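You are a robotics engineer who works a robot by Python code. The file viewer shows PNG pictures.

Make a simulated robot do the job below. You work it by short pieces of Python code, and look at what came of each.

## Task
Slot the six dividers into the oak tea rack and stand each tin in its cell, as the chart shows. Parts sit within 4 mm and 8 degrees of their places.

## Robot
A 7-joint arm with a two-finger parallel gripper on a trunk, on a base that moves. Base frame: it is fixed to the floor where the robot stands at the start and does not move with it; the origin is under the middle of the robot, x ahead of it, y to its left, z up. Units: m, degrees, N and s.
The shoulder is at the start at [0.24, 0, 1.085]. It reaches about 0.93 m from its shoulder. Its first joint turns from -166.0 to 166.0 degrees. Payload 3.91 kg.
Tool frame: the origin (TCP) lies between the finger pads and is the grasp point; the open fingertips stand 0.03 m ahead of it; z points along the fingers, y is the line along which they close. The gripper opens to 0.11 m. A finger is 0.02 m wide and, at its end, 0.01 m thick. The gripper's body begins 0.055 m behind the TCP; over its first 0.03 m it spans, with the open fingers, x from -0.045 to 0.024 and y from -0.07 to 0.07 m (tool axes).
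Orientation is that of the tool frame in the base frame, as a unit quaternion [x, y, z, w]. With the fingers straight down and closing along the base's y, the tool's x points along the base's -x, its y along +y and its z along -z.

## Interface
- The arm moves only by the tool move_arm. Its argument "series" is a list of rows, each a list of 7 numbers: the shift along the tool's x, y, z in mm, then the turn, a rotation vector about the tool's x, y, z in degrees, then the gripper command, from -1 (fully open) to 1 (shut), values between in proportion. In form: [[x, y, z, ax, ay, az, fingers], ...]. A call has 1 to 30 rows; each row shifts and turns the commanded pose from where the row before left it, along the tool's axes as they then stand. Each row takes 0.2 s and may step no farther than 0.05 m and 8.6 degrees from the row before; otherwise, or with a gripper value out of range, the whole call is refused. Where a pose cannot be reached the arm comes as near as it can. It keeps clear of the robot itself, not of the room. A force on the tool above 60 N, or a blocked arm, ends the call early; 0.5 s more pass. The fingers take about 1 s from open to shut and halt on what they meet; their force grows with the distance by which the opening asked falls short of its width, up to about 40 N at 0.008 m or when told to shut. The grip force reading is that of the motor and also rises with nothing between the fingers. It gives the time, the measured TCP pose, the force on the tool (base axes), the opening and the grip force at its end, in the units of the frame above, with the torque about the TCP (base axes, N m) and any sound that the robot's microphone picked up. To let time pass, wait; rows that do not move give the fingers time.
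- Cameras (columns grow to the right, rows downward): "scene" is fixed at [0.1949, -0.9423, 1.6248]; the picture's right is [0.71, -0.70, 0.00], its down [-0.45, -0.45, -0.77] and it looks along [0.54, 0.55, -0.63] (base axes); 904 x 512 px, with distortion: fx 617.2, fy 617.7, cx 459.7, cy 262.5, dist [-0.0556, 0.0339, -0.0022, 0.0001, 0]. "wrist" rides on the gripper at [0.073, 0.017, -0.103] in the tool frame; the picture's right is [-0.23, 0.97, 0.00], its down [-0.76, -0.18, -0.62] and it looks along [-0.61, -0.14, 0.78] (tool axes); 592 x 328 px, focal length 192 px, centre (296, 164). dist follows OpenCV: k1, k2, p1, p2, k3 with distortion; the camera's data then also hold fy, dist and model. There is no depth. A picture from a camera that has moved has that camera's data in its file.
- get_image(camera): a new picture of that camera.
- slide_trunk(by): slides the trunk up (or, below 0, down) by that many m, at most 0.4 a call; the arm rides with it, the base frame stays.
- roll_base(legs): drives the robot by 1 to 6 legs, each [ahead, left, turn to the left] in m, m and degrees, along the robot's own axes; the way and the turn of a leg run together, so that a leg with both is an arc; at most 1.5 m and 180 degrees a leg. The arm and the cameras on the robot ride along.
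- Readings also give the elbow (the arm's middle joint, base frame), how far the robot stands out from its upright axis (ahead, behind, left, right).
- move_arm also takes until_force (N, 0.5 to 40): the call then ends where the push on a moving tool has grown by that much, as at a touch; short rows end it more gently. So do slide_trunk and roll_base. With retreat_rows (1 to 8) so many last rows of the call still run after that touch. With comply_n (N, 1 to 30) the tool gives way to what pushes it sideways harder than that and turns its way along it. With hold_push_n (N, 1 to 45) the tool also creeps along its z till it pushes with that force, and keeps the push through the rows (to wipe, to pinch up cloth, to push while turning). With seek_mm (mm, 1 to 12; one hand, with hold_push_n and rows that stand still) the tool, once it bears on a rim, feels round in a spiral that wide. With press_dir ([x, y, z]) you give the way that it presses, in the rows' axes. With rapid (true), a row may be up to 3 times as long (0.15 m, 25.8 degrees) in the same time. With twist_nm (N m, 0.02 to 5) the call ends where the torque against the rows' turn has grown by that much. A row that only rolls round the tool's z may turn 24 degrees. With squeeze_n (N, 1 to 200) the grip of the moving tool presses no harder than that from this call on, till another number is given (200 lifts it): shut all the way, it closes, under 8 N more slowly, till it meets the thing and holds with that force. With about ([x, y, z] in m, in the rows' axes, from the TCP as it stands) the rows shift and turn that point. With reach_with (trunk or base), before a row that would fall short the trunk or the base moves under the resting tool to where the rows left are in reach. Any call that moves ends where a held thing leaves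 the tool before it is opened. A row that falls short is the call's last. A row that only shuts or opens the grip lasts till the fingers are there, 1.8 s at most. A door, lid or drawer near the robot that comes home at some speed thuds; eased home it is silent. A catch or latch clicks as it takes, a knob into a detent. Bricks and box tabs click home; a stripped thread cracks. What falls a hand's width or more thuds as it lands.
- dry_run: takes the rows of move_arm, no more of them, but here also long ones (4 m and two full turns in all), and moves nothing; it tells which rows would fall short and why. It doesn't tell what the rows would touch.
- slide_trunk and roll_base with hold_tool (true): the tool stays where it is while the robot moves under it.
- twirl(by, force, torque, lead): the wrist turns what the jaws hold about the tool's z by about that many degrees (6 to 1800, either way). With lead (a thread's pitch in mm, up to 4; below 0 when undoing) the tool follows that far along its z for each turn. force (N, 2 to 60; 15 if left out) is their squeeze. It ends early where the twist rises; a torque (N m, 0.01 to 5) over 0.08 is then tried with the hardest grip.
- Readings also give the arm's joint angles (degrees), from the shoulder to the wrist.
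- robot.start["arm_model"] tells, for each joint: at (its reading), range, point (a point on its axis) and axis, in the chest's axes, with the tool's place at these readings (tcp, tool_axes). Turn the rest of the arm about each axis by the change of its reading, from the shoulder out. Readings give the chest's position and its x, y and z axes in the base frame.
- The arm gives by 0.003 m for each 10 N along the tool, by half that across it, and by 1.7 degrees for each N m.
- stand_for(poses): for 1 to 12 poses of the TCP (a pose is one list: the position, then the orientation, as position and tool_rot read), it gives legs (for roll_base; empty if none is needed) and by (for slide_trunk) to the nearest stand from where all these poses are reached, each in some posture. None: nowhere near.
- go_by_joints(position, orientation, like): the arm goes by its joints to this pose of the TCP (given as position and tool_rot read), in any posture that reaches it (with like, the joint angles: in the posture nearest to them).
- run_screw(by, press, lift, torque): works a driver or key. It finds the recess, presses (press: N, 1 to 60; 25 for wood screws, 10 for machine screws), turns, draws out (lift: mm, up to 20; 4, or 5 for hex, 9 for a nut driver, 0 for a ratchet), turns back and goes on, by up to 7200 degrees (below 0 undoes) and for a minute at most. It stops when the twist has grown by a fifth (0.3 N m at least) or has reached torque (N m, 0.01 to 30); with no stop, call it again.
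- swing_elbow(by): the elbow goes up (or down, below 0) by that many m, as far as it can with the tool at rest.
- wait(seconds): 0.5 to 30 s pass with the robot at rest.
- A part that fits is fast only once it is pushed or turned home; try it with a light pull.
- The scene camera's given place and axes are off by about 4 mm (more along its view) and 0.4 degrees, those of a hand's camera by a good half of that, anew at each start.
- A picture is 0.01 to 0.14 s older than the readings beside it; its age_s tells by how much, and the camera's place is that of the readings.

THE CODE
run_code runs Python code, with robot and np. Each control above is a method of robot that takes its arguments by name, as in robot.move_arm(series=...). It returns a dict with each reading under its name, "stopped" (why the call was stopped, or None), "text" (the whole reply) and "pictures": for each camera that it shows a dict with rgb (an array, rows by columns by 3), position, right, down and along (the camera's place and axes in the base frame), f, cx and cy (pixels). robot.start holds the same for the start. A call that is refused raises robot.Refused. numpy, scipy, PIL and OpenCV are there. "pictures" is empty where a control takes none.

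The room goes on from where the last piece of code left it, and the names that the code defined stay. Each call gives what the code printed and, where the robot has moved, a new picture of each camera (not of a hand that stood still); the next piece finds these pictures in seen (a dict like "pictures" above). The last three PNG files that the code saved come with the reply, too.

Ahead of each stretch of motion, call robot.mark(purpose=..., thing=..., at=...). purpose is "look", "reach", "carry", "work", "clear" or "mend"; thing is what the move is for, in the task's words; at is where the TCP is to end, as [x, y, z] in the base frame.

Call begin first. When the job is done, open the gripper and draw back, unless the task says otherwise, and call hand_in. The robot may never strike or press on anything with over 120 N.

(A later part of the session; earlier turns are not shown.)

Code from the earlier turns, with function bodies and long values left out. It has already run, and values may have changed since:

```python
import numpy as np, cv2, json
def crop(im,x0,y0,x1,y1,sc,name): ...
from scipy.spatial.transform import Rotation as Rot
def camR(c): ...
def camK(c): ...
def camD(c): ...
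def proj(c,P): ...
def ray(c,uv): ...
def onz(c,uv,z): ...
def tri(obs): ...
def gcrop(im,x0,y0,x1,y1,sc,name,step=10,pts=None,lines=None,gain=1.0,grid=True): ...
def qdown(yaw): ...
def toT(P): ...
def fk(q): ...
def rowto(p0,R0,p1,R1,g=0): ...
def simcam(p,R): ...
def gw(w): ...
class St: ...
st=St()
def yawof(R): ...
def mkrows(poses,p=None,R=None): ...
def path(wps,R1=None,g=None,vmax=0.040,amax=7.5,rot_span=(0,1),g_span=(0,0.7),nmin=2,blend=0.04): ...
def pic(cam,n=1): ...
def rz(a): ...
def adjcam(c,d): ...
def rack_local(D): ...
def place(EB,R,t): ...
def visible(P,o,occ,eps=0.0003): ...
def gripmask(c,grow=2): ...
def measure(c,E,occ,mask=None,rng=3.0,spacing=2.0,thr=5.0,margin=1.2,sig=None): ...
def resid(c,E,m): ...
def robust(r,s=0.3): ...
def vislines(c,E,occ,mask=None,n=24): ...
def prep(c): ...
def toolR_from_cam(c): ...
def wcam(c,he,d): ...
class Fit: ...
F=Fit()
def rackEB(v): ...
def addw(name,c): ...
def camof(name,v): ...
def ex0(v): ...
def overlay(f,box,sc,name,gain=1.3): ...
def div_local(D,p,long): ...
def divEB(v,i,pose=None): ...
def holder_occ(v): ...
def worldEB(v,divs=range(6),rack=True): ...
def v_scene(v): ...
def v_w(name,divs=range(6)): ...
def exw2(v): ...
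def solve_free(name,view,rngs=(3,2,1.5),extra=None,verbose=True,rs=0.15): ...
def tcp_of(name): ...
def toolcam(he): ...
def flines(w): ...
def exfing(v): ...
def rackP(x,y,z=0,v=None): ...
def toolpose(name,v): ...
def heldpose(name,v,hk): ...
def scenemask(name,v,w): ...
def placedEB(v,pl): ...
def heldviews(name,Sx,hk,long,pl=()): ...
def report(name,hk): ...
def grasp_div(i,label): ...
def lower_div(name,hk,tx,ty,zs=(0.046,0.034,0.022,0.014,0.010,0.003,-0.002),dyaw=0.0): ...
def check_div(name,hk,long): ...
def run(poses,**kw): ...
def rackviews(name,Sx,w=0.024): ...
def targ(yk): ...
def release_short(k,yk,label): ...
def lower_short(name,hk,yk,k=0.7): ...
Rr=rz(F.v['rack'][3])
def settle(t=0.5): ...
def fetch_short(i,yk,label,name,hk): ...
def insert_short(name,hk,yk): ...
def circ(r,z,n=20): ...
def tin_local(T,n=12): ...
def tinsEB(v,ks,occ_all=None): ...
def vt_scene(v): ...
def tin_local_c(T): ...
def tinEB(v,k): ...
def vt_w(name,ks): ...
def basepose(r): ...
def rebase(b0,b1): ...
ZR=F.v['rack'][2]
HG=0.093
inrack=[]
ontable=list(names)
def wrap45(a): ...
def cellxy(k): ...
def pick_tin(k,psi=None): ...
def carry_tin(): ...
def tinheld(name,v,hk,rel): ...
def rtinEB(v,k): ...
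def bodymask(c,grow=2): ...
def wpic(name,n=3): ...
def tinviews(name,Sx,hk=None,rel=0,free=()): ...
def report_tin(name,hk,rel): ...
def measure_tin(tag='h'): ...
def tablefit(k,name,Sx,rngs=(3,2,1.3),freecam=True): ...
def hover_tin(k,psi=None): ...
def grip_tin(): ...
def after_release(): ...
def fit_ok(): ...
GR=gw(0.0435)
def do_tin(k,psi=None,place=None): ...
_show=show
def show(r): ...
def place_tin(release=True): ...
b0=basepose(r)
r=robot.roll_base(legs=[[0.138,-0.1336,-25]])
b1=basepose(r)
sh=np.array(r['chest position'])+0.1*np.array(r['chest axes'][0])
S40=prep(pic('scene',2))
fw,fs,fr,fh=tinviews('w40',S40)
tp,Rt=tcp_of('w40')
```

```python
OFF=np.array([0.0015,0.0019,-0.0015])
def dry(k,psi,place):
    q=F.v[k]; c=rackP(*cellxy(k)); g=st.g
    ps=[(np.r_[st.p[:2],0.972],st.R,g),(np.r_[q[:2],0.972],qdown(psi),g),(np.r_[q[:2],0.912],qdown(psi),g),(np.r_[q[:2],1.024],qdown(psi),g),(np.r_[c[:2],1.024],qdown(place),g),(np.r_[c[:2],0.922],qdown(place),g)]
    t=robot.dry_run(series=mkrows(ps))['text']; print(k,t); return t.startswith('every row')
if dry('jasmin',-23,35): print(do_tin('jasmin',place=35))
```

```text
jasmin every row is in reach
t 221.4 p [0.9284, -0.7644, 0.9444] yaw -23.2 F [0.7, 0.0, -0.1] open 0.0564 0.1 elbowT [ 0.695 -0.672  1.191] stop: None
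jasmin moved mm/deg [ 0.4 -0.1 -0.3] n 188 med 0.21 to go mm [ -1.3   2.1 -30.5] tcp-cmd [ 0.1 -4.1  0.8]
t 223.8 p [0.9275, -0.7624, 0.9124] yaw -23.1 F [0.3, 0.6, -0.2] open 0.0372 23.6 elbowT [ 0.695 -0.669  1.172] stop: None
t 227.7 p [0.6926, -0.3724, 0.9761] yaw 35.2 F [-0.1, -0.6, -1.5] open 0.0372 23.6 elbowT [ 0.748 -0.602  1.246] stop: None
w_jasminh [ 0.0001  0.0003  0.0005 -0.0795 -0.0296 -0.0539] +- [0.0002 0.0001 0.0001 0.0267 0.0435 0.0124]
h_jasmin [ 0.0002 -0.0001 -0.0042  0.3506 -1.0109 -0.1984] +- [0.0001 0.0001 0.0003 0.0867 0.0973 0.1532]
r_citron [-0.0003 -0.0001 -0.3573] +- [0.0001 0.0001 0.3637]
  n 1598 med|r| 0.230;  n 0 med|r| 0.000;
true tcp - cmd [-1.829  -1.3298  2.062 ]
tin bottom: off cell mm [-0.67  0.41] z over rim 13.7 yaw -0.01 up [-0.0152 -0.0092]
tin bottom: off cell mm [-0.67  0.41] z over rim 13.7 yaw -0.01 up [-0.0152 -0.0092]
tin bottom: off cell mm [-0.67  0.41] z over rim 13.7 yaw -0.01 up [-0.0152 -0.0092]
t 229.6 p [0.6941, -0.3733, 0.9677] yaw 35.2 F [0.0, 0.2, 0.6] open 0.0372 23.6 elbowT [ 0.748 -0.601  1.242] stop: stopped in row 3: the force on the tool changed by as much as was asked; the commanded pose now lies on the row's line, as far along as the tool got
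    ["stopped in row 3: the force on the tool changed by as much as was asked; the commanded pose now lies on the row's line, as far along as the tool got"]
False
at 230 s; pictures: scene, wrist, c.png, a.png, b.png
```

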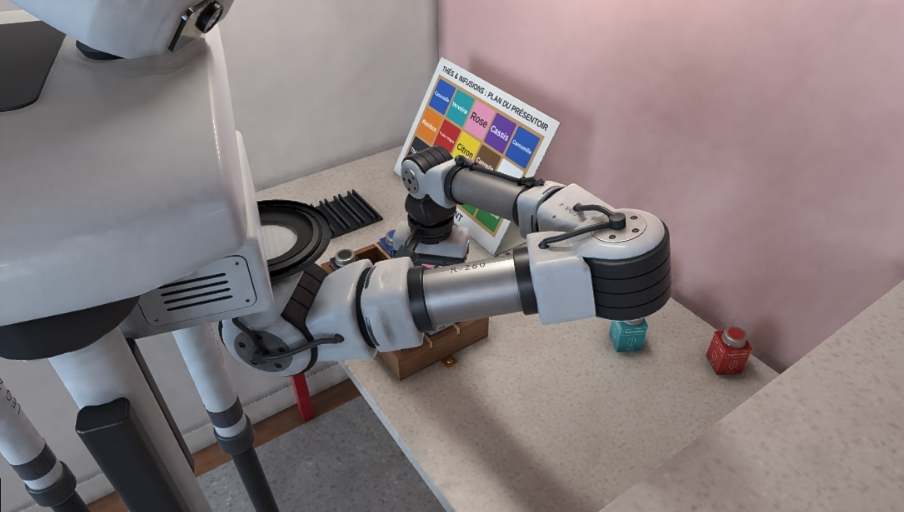

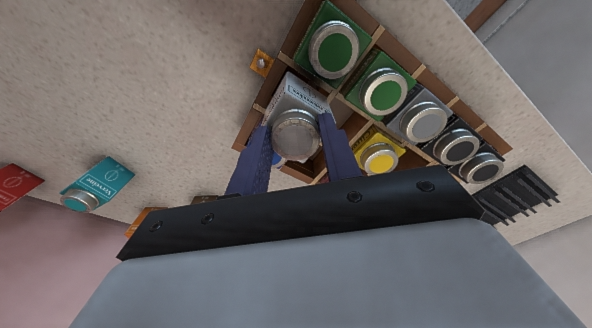

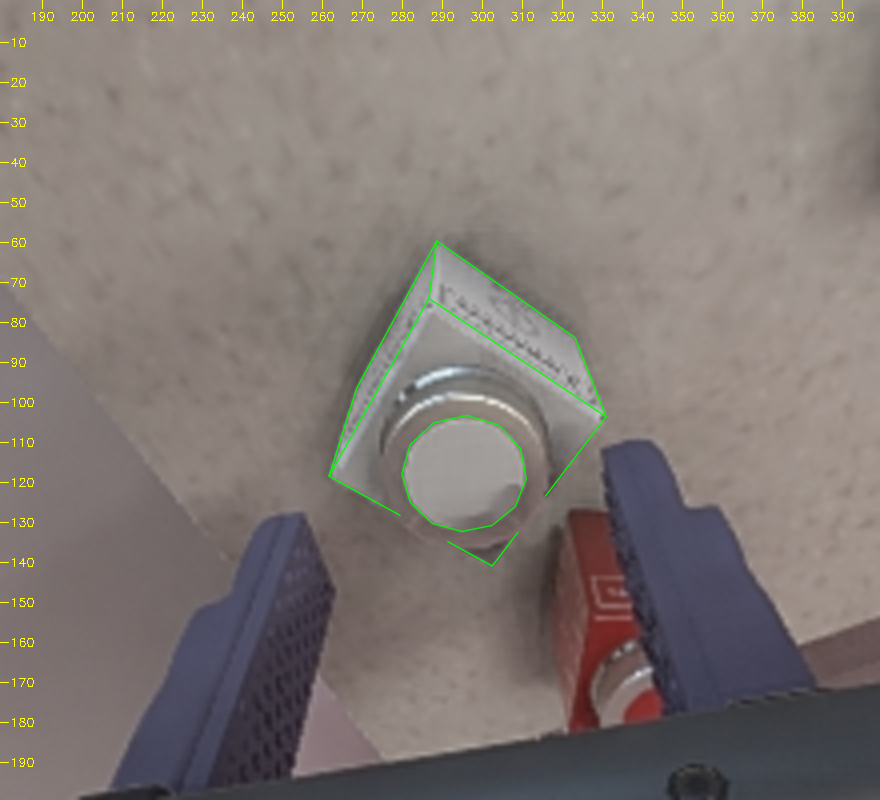

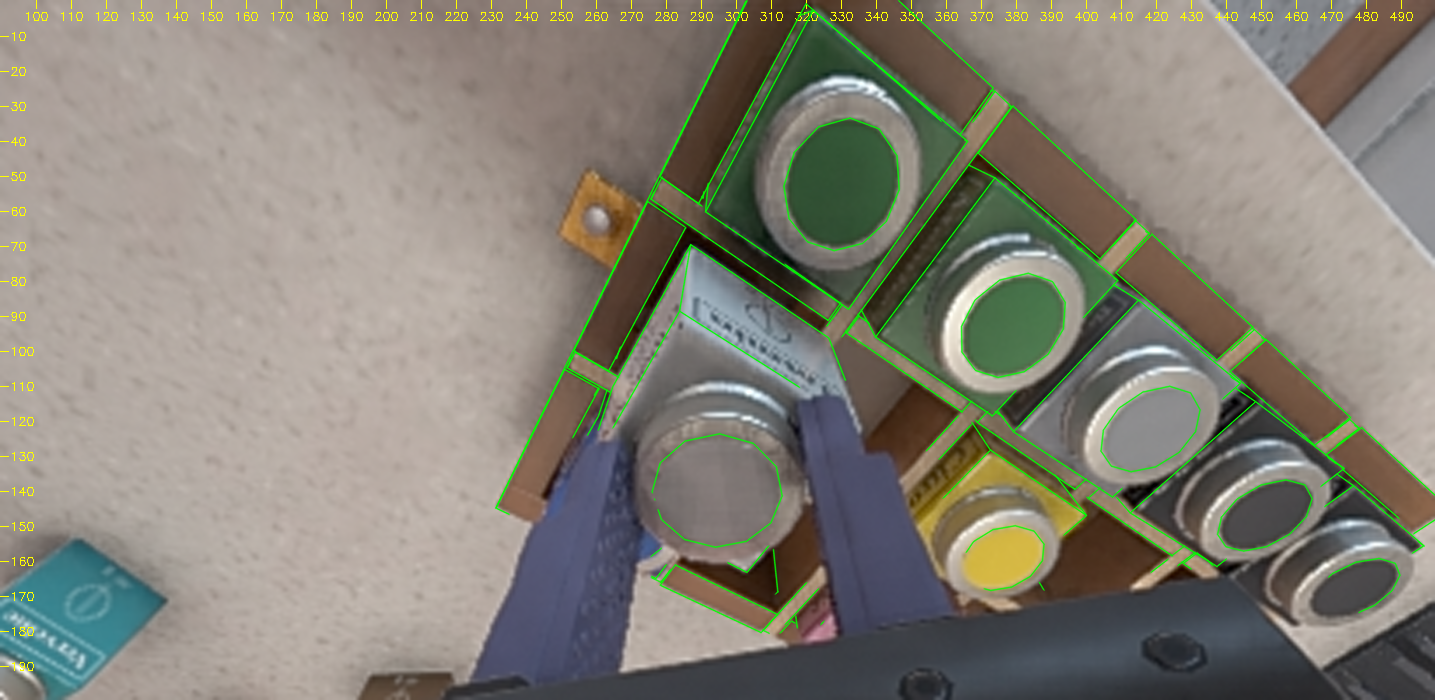

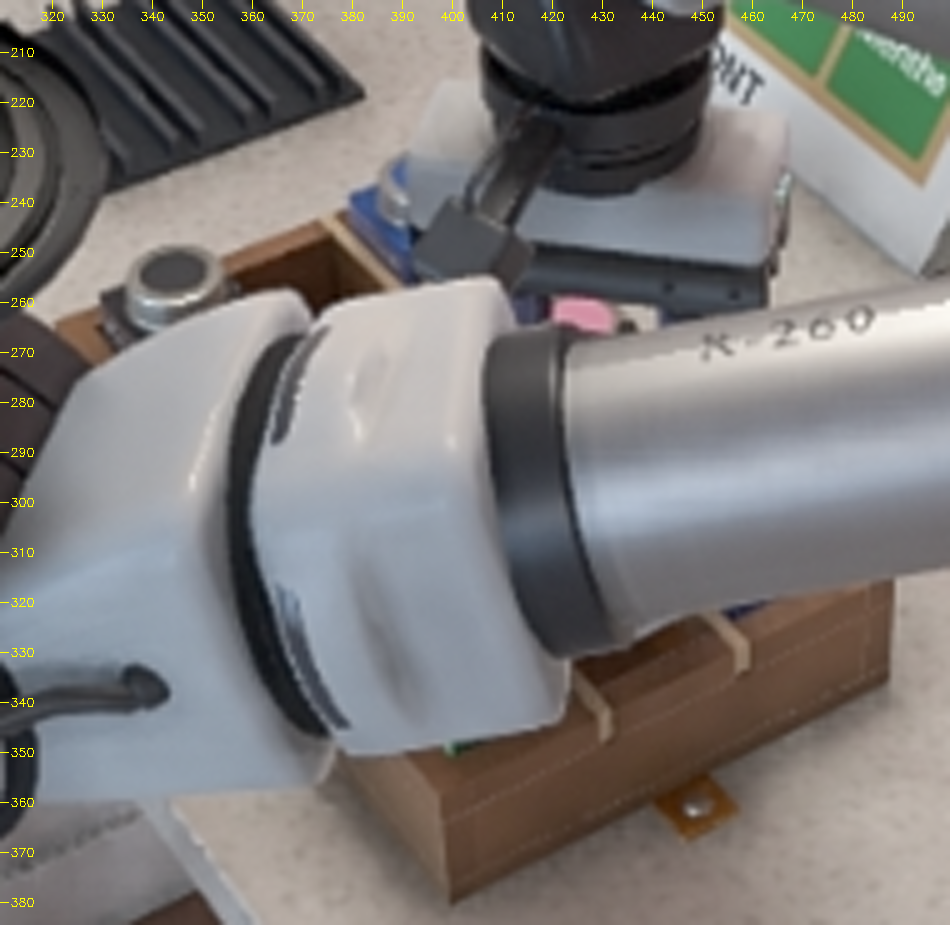

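```python
settle()
name='w_jasmin2'; hk='h_jasmin'; W=wpic(name); S=prep(pic('scene',1)); h=st.held
fw,fs,fr,fh=tinviews(name,S,hk,h['rel'])
F.solve([name],[fr],rngs=(3,2,1.3)); tp=toolpose(name,F.v)[0]; print('tcp over rim',(tp[2]-ZR)*1000)
hz=min(tp[2]-ZR-HG,0.001)
F.add(hk,[0,0,hz,0,0,0],[0.002,0.0005,0.00003,0.02,0.02,2.0])
F.solve([hk],[fh],rngs=(4,3,2,1.5)); st.meas=(name,hk); report_tin(name,hk,h['rel'])
overlay(fw,(230,40,370,180),8,'a.png'); gcrop(W['rgb'],230,40,370,180,8,'b.png',gain=1.3);
```

```text
w_jasmin2 [-0.0004  0.0003  0.0006 -0.137  -0.0365  0.0399] +- [0.0001 0.0001 0.0001 0.026  0.0425 0.0122]
  n 1383 med|r| 0.243;
tcp over rim 92.78474122924973
h_jasmin [-0.0011 -0.0003 -0.0002  0.0048  0.0032 -0.1704] +- [0.0001 0.0001 0.     0.0195 0.0195 0.154 ]
  n 156 med|r| 0.140;
tin bottom: off cell mm [1.73 0.65] z over rim 0.0 yaw -0.05 up [ 0.0005 -0.0001]
at 230 s; pictures: scene, wrist, a.png, b.png
```

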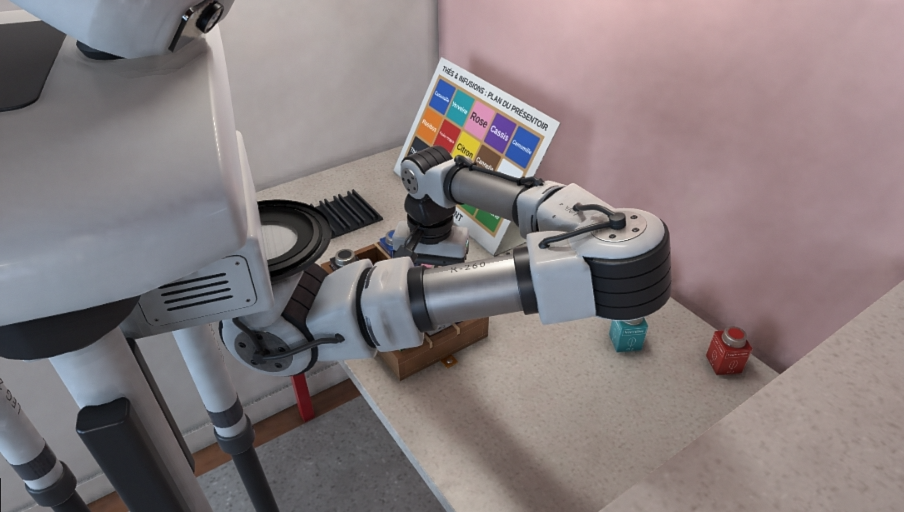

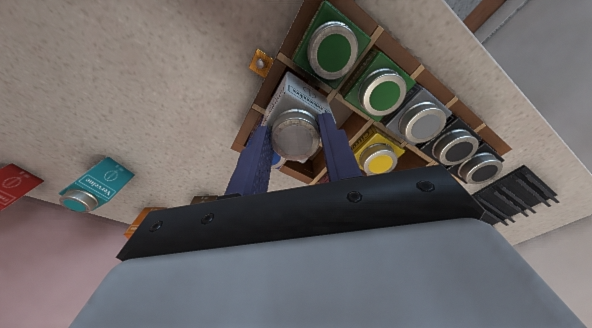

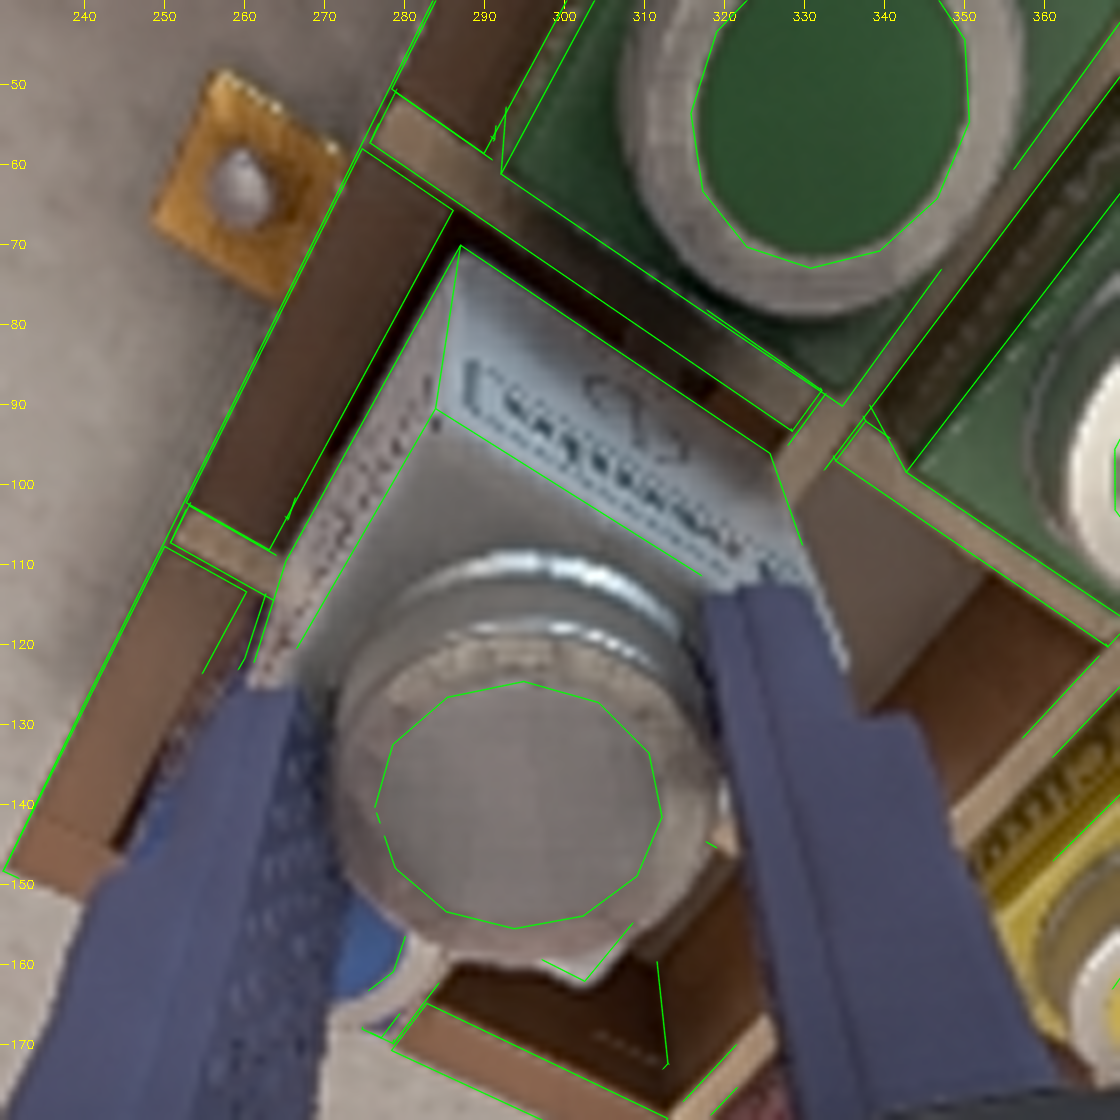

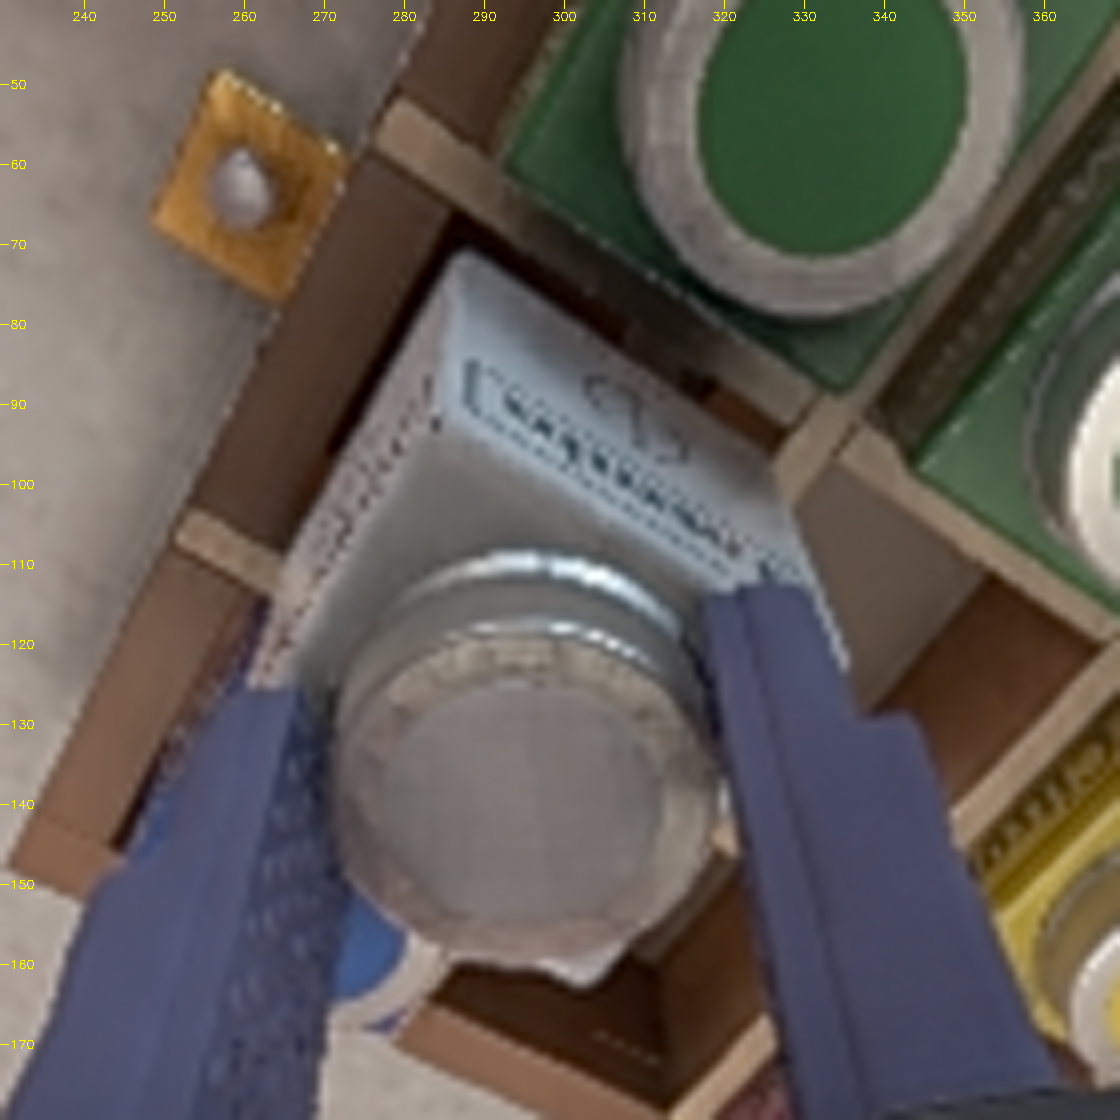

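```python
tl,Rl,yaw=report_tin(*st.meas,h['rel']); c=cellxy('jasmin'); g=st.g; R=st.R; zf=-F.v['dims'][6]
d=Rr@np.array([c[0]-tl[0],c[1]-tl[1],0])*0.9; p0=st.p.copy(); p=p0+d
robot.mark(purpose="mend",thing="Jasmin tin",at=list(map(float,p+[0,0,zf])))
r=run([(p0+d*0.3+[0,0,0.002],R,g),(p+[0,0,0.002],R,g),(p+[0,0,0.001],R,g)]+[(p+[0,0,z],R,g) for z in(-0.004,-0.02,zf+0.005)],until_force=5)
if not r['stopped']:
    b=p+[0,0,zf]; run([(b+[0,0,0.0015],R,g),(b,R,g),(b,R,g)])
    robot.mark(purpose="clear",thing="Jasmin tin",at=list(map(float,b)))
    run([(b,R,GR)]); after_release()
def measure_tin(tag='h'):
    h=st.held; k=h['k']; name='w_'+k+tag; hk='h_'+k
    if k in ontable: ontable.remove(k)
    W=wpic(name); S=prep(pic('scene',2))
    if hk not in F.v: F.add(hk,[0,-0.0002,0.0003,0,0,0],[0.002,0.0005,0.0001,0.04,0.04,2.0])
    last=inrack[-1:]
    fw,fs,fr,fh=tinviews(name,S,hk,h['rel'],free=last)
    F.solve([name],[fr],rngs=(3,2),verbose=False)
    F.solve([hk],[fh],rngs=(5,3,2),verbose=False)
    F.solve([name,hk]+['r_'+x for x in last],[fw,fs],rngs=(2,1.3))
    print('true tcp - cmd',(toolpose(name,F.v)[0]-st.p)*1000)
    overlay(fw,(90,0,500,200),3.5,'b.png')
    st.meas=(name,hk); return report_tin(name,hk,h['rel'])
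```

```text
tin bottom: off cell mm [1.73 0.65] z over rim 0.0 yaw -0.05 up [ 0.0005 -0.0001]
t 232.7 p [0.6916, -0.3734, 0.9286] yaw 35.2 F [0.3, -0.3, -1.0] open 0.0372 24.2 elbowT [ 0.759 -0.599  1.218] stop: None
t 233.7 p [0.6909, -0.3746, 0.9222] yaw 35.2 F [-0.3, 0.6, -0.3] open 0.0372 24.0 elbowT [ 0.761 -0.597  1.216] stop: None
t 234.5 p [0.691, -0.3745, 0.9223] yaw 35.7 F [-0.2, -0.6, -0.2] open 0.0436 0.1 elbowT [ 0.761 -0.597  1.216] stop: None
jasmin stands off its cell by mm [-0.1 -0.5] deg 0.8 tcp over floor 92.9
at 235 s; pictures: scene, wrist, a.png
```

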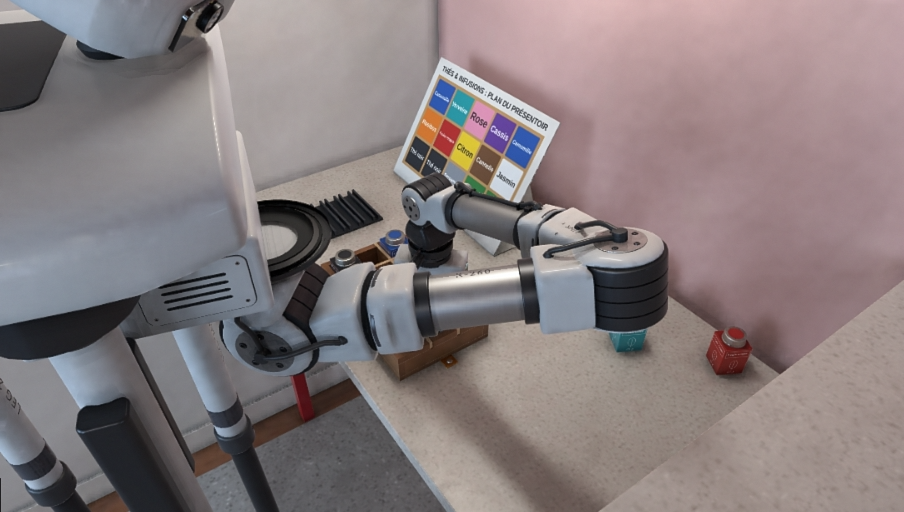

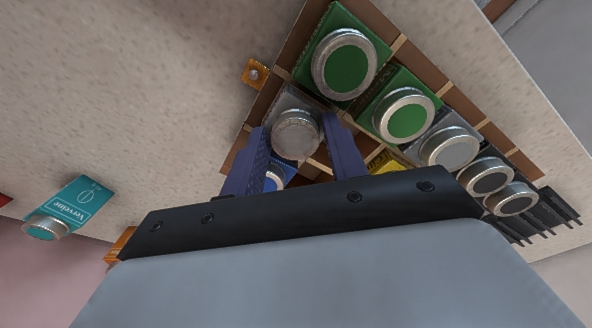

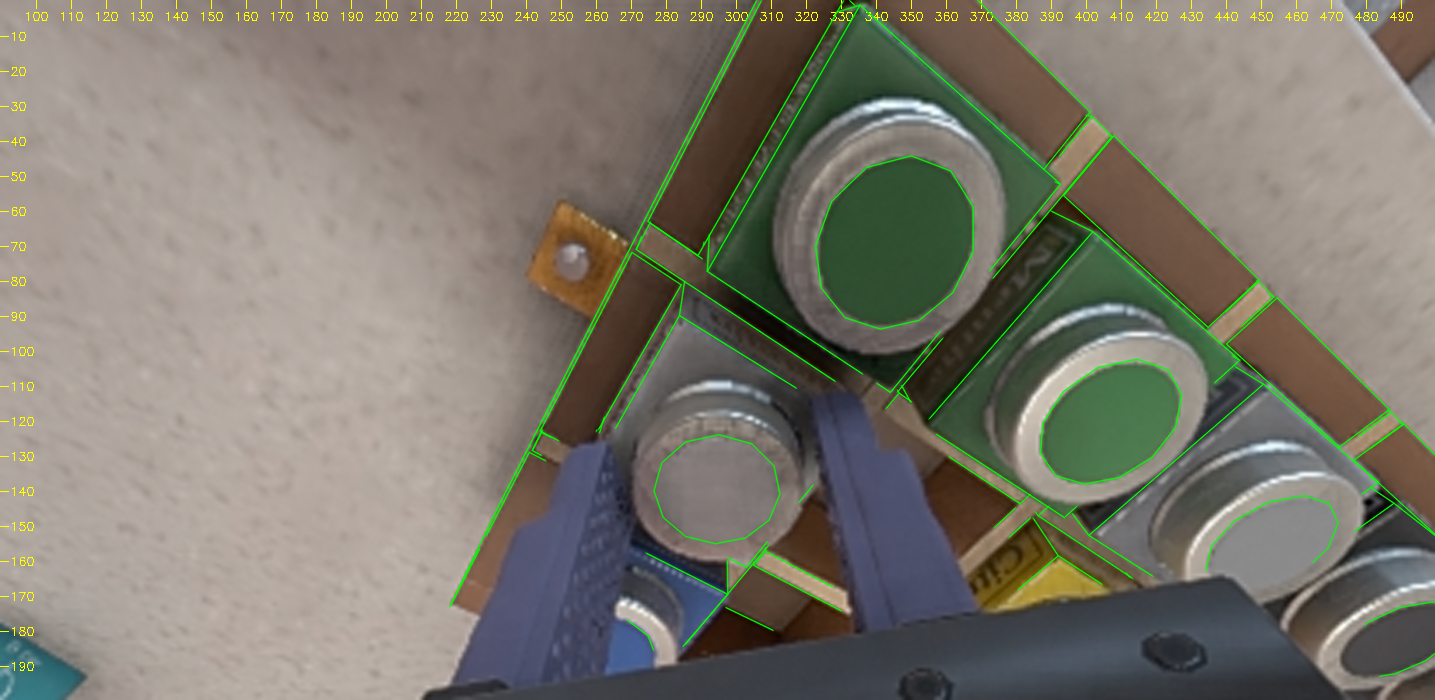

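```python
OFF=np.array([0.0015,0.0022,-0.0015])
if dry('verv',6,35): print(do_tin('verv',place=35))
```

```text
verv every row is in reach
t 237.4 p [0.9406, -0.6087, 0.9415] yaw 6.1 F [0.0, -0.7, 0.2] open 0.0564 0.1 elbowT [ 0.734 -0.633  1.196] stop: None
verv moved mm/deg [-0.5  0.9  0.8] n 190 med 0.15 to go mm [ -0.5   0.6 -27.3] tcp-cmd [-1.5 -1.9 -2.4]
t 239.7 p [0.9418, -0.6082, 0.9124] yaw 6.1 F [0.3, -0.6, -0.3] open 0.0374 24.1 elbowT [ 0.739 -0.63   1.181] stop: None
t 243.5 p [0.774, -0.2166, 0.9752] yaw 34.6 F [-0.1, 0.1, -0.4] open 0.0374 23.5 elbowT [ 0.817 -0.436  1.238] stop: None
w_vervh [-0.0005 -0.0014  0.0005  0.1205 -0.1828  0.1072] +- [0.0001 0.0001 0.     0.0226 0.0399 0.0101]
h_verv [ 0.0011 -0.0003  0.0002  0.0043  0.0688 -0.7567] +- [0.0001 0.0001 0.0001 0.0374 0.038  0.2078]
r_jasmin [-0.     -0.1114 -0.5157] +- [0.0006 0.0002 0.8454]
  n 1813 med|r| 0.213;  n 263 med|r| 0.116;
true tcp - cmd [-3.1118 -1.4028  2.2808]
tin bottom: off cell mm [-1.95  0.25] z over rim 9.6 yaw 0.94 up [-0.0032 -0.0066]
tin bottom: off cell mm [-1.95  0.25] z over rim 9.6 yaw 0.94 up [-0.0032 -0.0066]
tin bottom: off cell mm [-1.95  0.25] z over rim 9.6 yaw 0.94 up [-0.0032 -0.0066]
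t 246.6 p [0.7758, -0.219, 0.9259] yaw 33.5 F [-0.2, 0.6, -0.7] open 0.0374 23.3 elbowT [ 0.823 -0.431  1.216] stop: None
t 247.2 p [0.7759, -0.2195, 0.9226] yaw 33.5 F [1.1, 0.2, 3.2] open 0.0374 23.6 elbowT [ 0.819 -0.429  1.214] stop: None
t 248.0 p [0.776, -0.2196, 0.9223] yaw 33.5 F [0.0, -0.6, 2.4] open 0.0435 0.0 elbowT [ 0.819 -0.429  1.214] stop: None
verv stands off its cell by mm [-0.3 -0.8] deg 0.6 tcp over floor 93.1
True
at 248 s; pictures: scene, wrist, c.png, b.png, a.png
```

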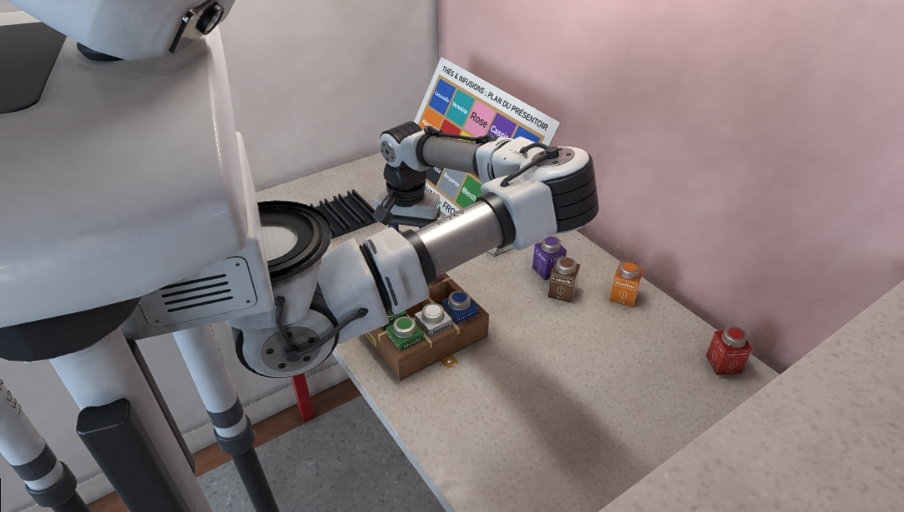

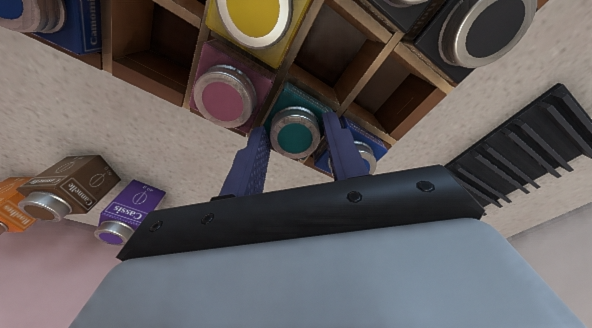

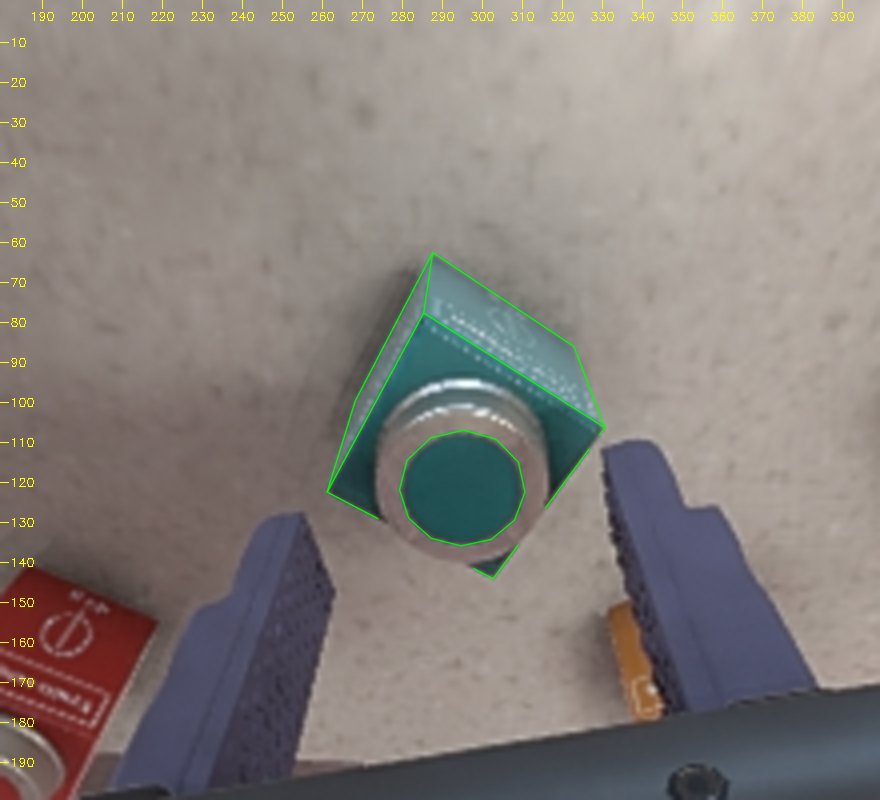

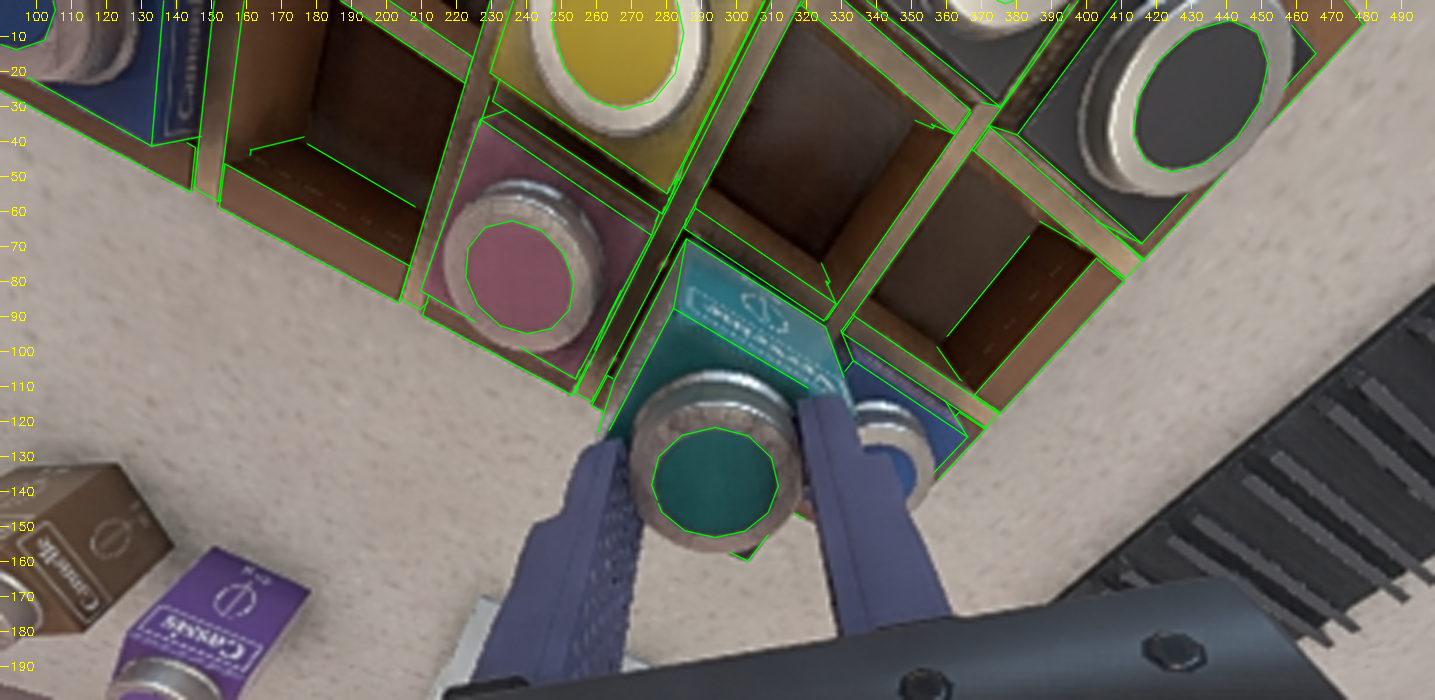

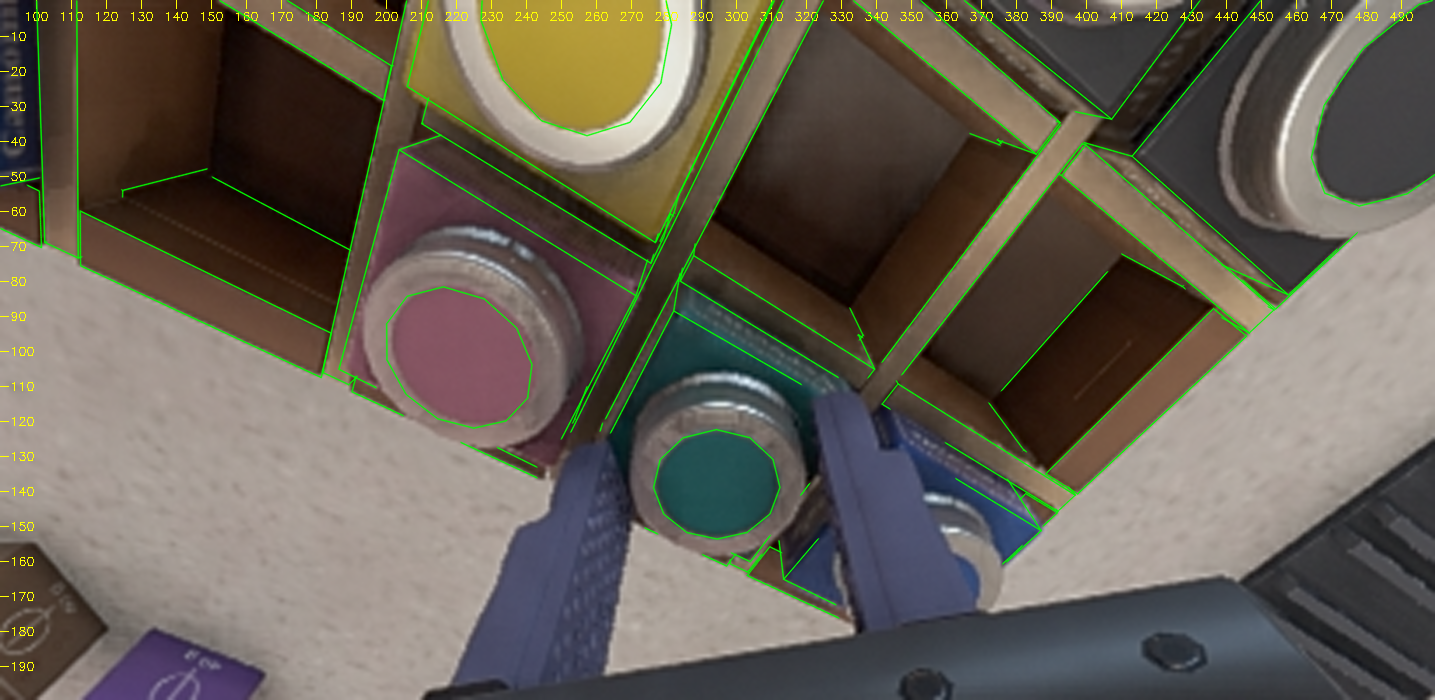

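```python
if dry('rouge',-10,20): print(do_tin('rouge',psi=-10,place=20))
```

```text
rouge every row is in reach
t 252.1 p [1.0184, -0.7604, 0.9401] yaw -9.9 F [1.0, -0.3, -0.8] open 0.056 0.1 elbowT [ 0.777 -0.58   1.174] stop: None
rouge moved mm/deg [-0.  -0.1  0.4] n 163 med 0.20 to go mm [ -1.6  -0.2 -26.1] tcp-cmd [ 0.  -2.1 -3.6]
t 254.5 p [1.0167, -0.7579, 0.9125] yaw -9.9 F [0.0, 0.9, 3.0] open 0.0375 23.9 elbowT [ 0.776 -0.582  1.16 ] stop: None
t 259.2 p [0.7214, -0.2082, 0.9742] yaw 19.5 F [0.6, 0.7, -1.2] open 0.0375 23.3 elbowT [ 0.816 -0.43   1.254] stop: None
w_rougeh [-0.0002 -0.0006  0.0014  0.0976 -0.0818 -0.1218] +- [0.0001 0.0001 0.0001 0.0196 0.0283 0.0088]
h_rouge [-0.0012 -0.0003  0.0003 -0.0036  0.0366 -1.2424] +- [0.0001 0.0001 0.0001 0.0386 0.0389 0.1917]
r_verv [ 0.0547  0.055  -0.6274] +- [0.0003 0.0002 0.5082]
  n 2349 med|r| 0.239;  n 283 med|r| 0.140;
true tcp - cmd [-1.0238 -2.0651  1.1218]
tin bottom: off cell mm [1.98 1.43] z over rim 8.3 yaw 1.22 up [-0.0034 -0.0089]
tin bottom: off cell mm [1.98 1.43] z over rim 8.3 yaw 1.22 up [-0.0034 -0.0089]
tin bottom: off cell mm [1.98 1.43] z over rim 8.3 yaw 1.22 up [-0.0034 -0.0089]
t 262.3 p [0.7188, -0.2103, 0.9272] yaw 18.6 F [0.6, 0.0, -0.3] open 0.0375 23.4 elbowT [ 0.819 -0.421  1.228] stop: None
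t 263.0 p [0.7181, -0.2102, 0.9234] yaw 18.6 F [-0.4, 0.3, -0.6] open 0.0375 23.6 elbowT [ 0.823 -0.421  1.224] stop: None
t 263.8 p [0.7182, -0.2102, 0.9233] yaw 18.6 F [0.0, 0.7, 0.0] open 0.0435 0.1 elbowT [ 0.823 -0.421  1.224] stop: None
rouge stands off its cell by mm [-1. -0.] deg 1.0 tcp over floor 93.2
True
at 264 s; pictures: scene, wrist, c.png, b.png, a.png
```

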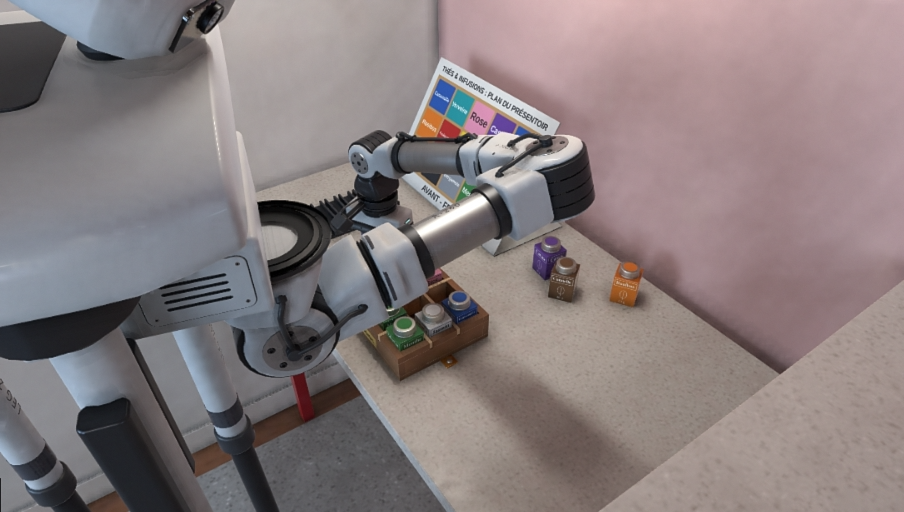

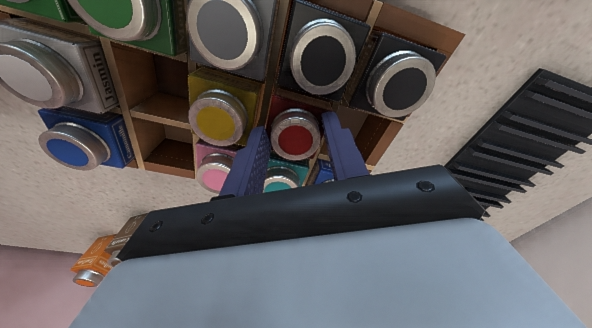

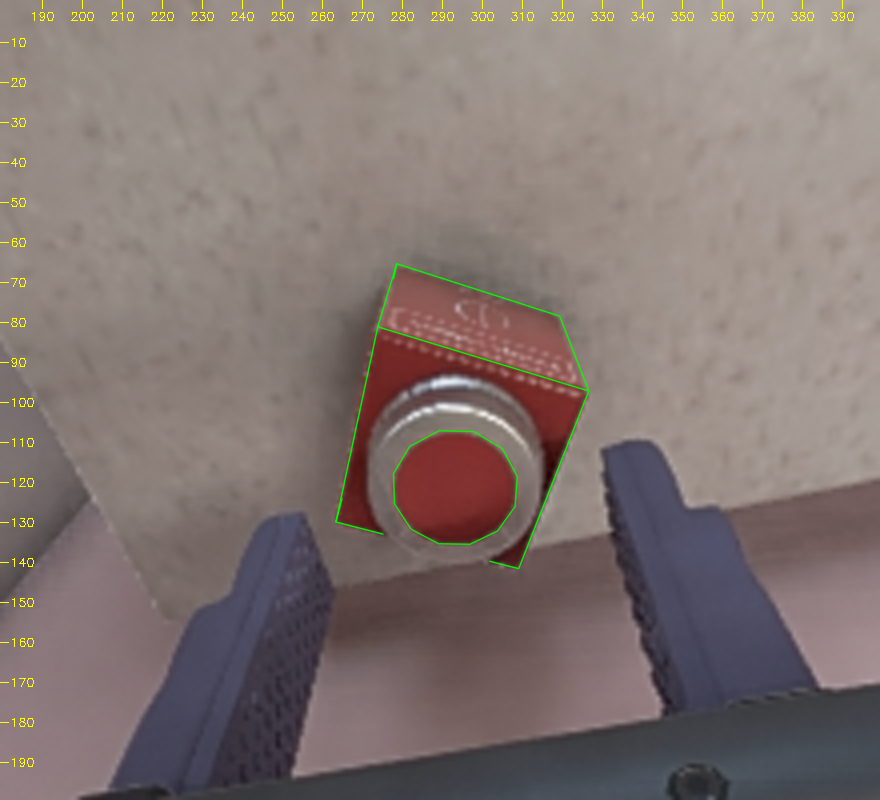

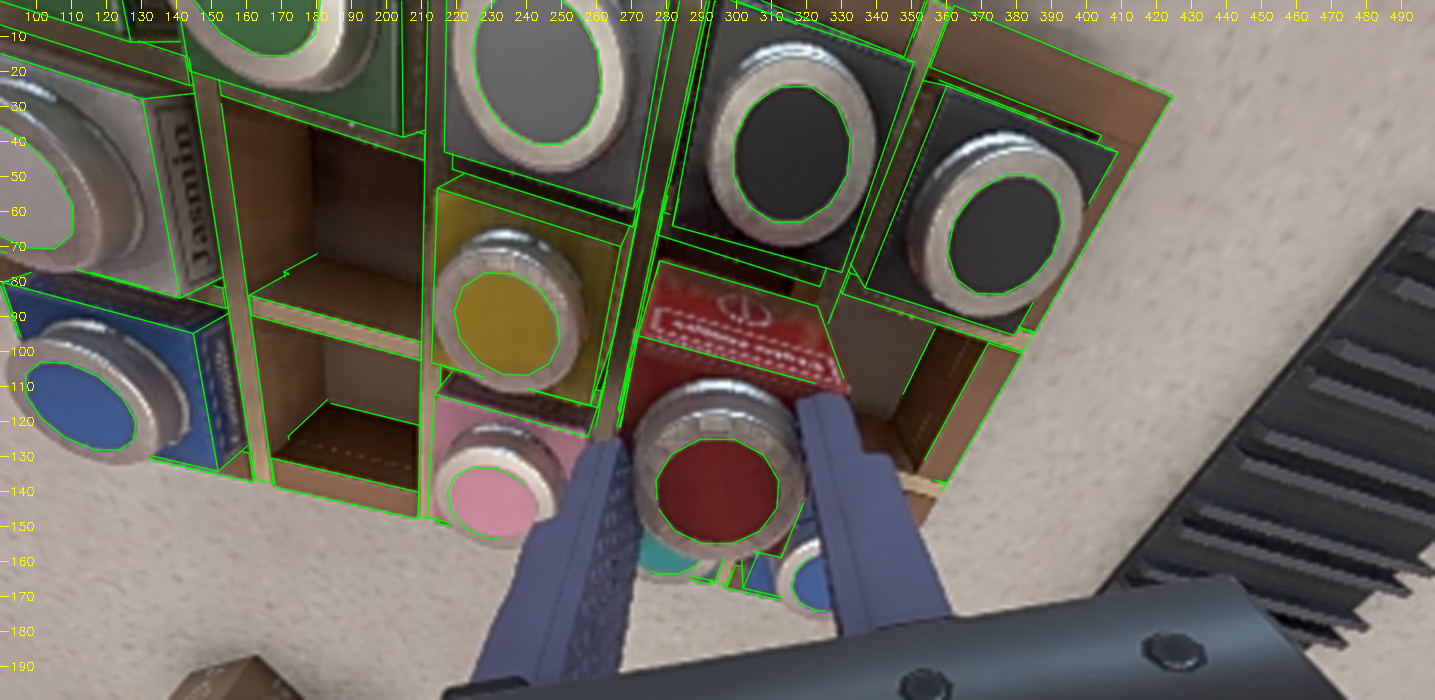

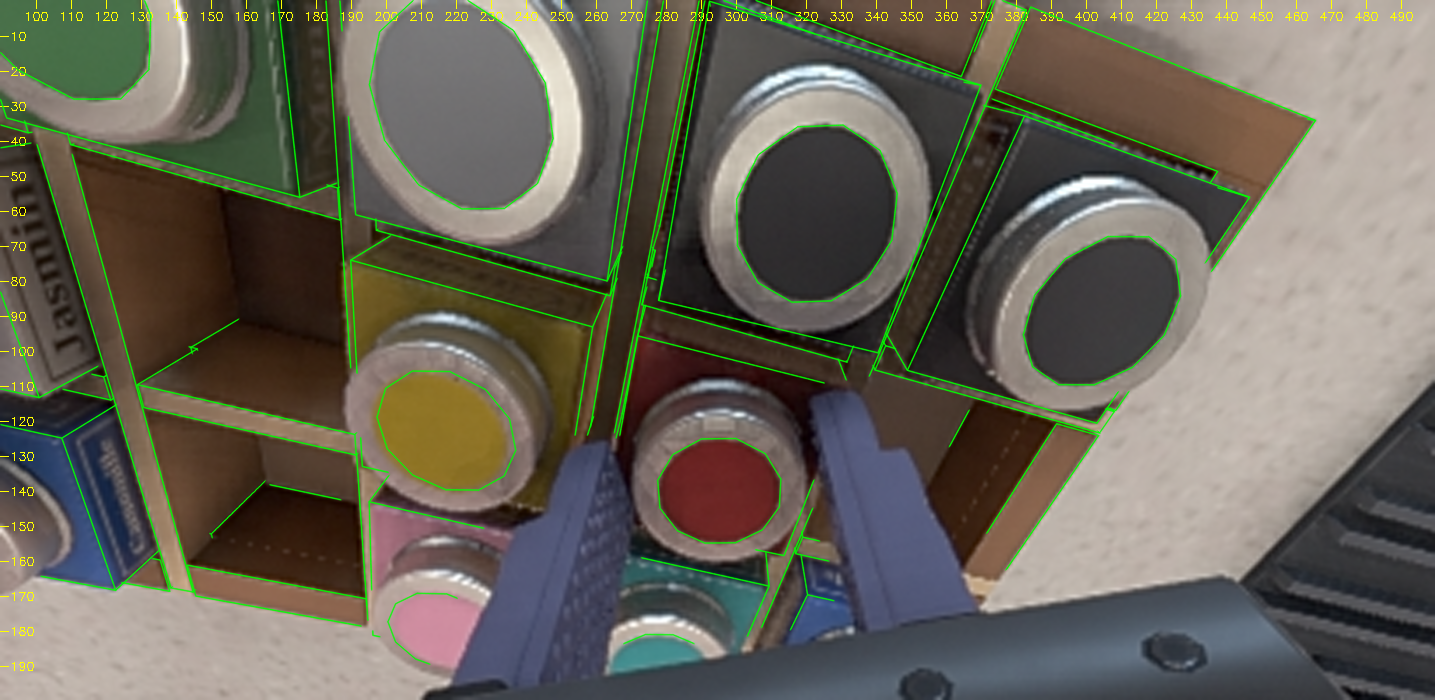

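```python
HG=0.094; OFF=np.array([0.0013,0.002,-0.0005])
if dry('rooi',-20,37): print(do_tin('rooi',psi=-20,place=37))
```

```text
rooi every row is in reach
t 267.3 p [1.04, -0.5381, 0.9419] yaw -19.8 F [-0.8, 0.6, -0.1] open 0.0566 0.0 elbowT [ 0.807 -0.52   1.191] stop: None
rooi moved mm/deg [-0.6  2.8 -0.9] n 189 med 0.15 to go mm [ -0.6   0.8 -26.8] tcp-cmd [-1.4 -0.  -1.9]
t 269.0 p [1.0399, -0.5373, 0.9128] yaw -19.8 F [-0.2, -0.9, -0.1] open 0.037 23.9 elbowT [ 0.808 -0.519  1.176] stop: None
t 273.0 p [0.7296, -0.1535, 0.9759] yaw 38.1 F [0.6, -0.2, -0.9] open 0.0369 23.9 elbowT [ 0.821 -0.375  1.245] stop: None
w_rooih [ 0.0001 -0.0014  0.0006 -0.0328  0.0427 -0.0439] +- [0.0001 0.0001 0.0001 0.025  0.0402 0.0103]
h_rooi [-0.0011 -0.0003  0.0001 -0.0051  0.078   0.1441] +- [0.0001 0.0001 0.0001 0.0372 0.0377 0.1767]
r_rouge [-0.0011  0.0555 -0.2676] +- [0.0001 0.0001 0.2401]
  n 1889 med|r| 0.242;  n 339 med|r| 0.141;
true tcp - cmd [-2.166  -1.9384  1.6274]
tin bottom: off cell mm [-0.07  0.88] z over rim 10.0 yaw -0.48 up [ 0.0024 -0.0029]
tin bottom: off cell mm [-0.07  0.88] z over rim 10.0 yaw -0.48 up [ 0.0024 -0.0029]
tin bottom: off cell mm [-0.07  0.88] z over rim 10.0 yaw -0.48 up [ 0.0024 -0.0029]
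t 276.1 p [0.7308, -0.1554, 0.9271] yaw 38.5 F [0.3, 1.0, -0.6] open 0.0369 23.4 elbowT [ 0.824 -0.368  1.222] stop: None
t 276.8 p [0.7298, -0.1554, 0.9238] yaw 38.5 F [-0.5, -0.2, -0.7] open 0.0369 23.7 elbowT [ 0.822 -0.368  1.22 ] stop: None
t 277.6 p [0.7292, -0.1554, 0.9223] yaw 38.5 F [-0.4, 0.0, 0.1] open 0.043 0.1 elbowT [ 0.822 -0.367  1.218] stop: None
rooi stands off its cell by mm [ 1.  -0.1] deg 2.0 tcp over floor 93.4
True
at 278 s; pictures: scene, wrist, c.png, b.png, a.png
```

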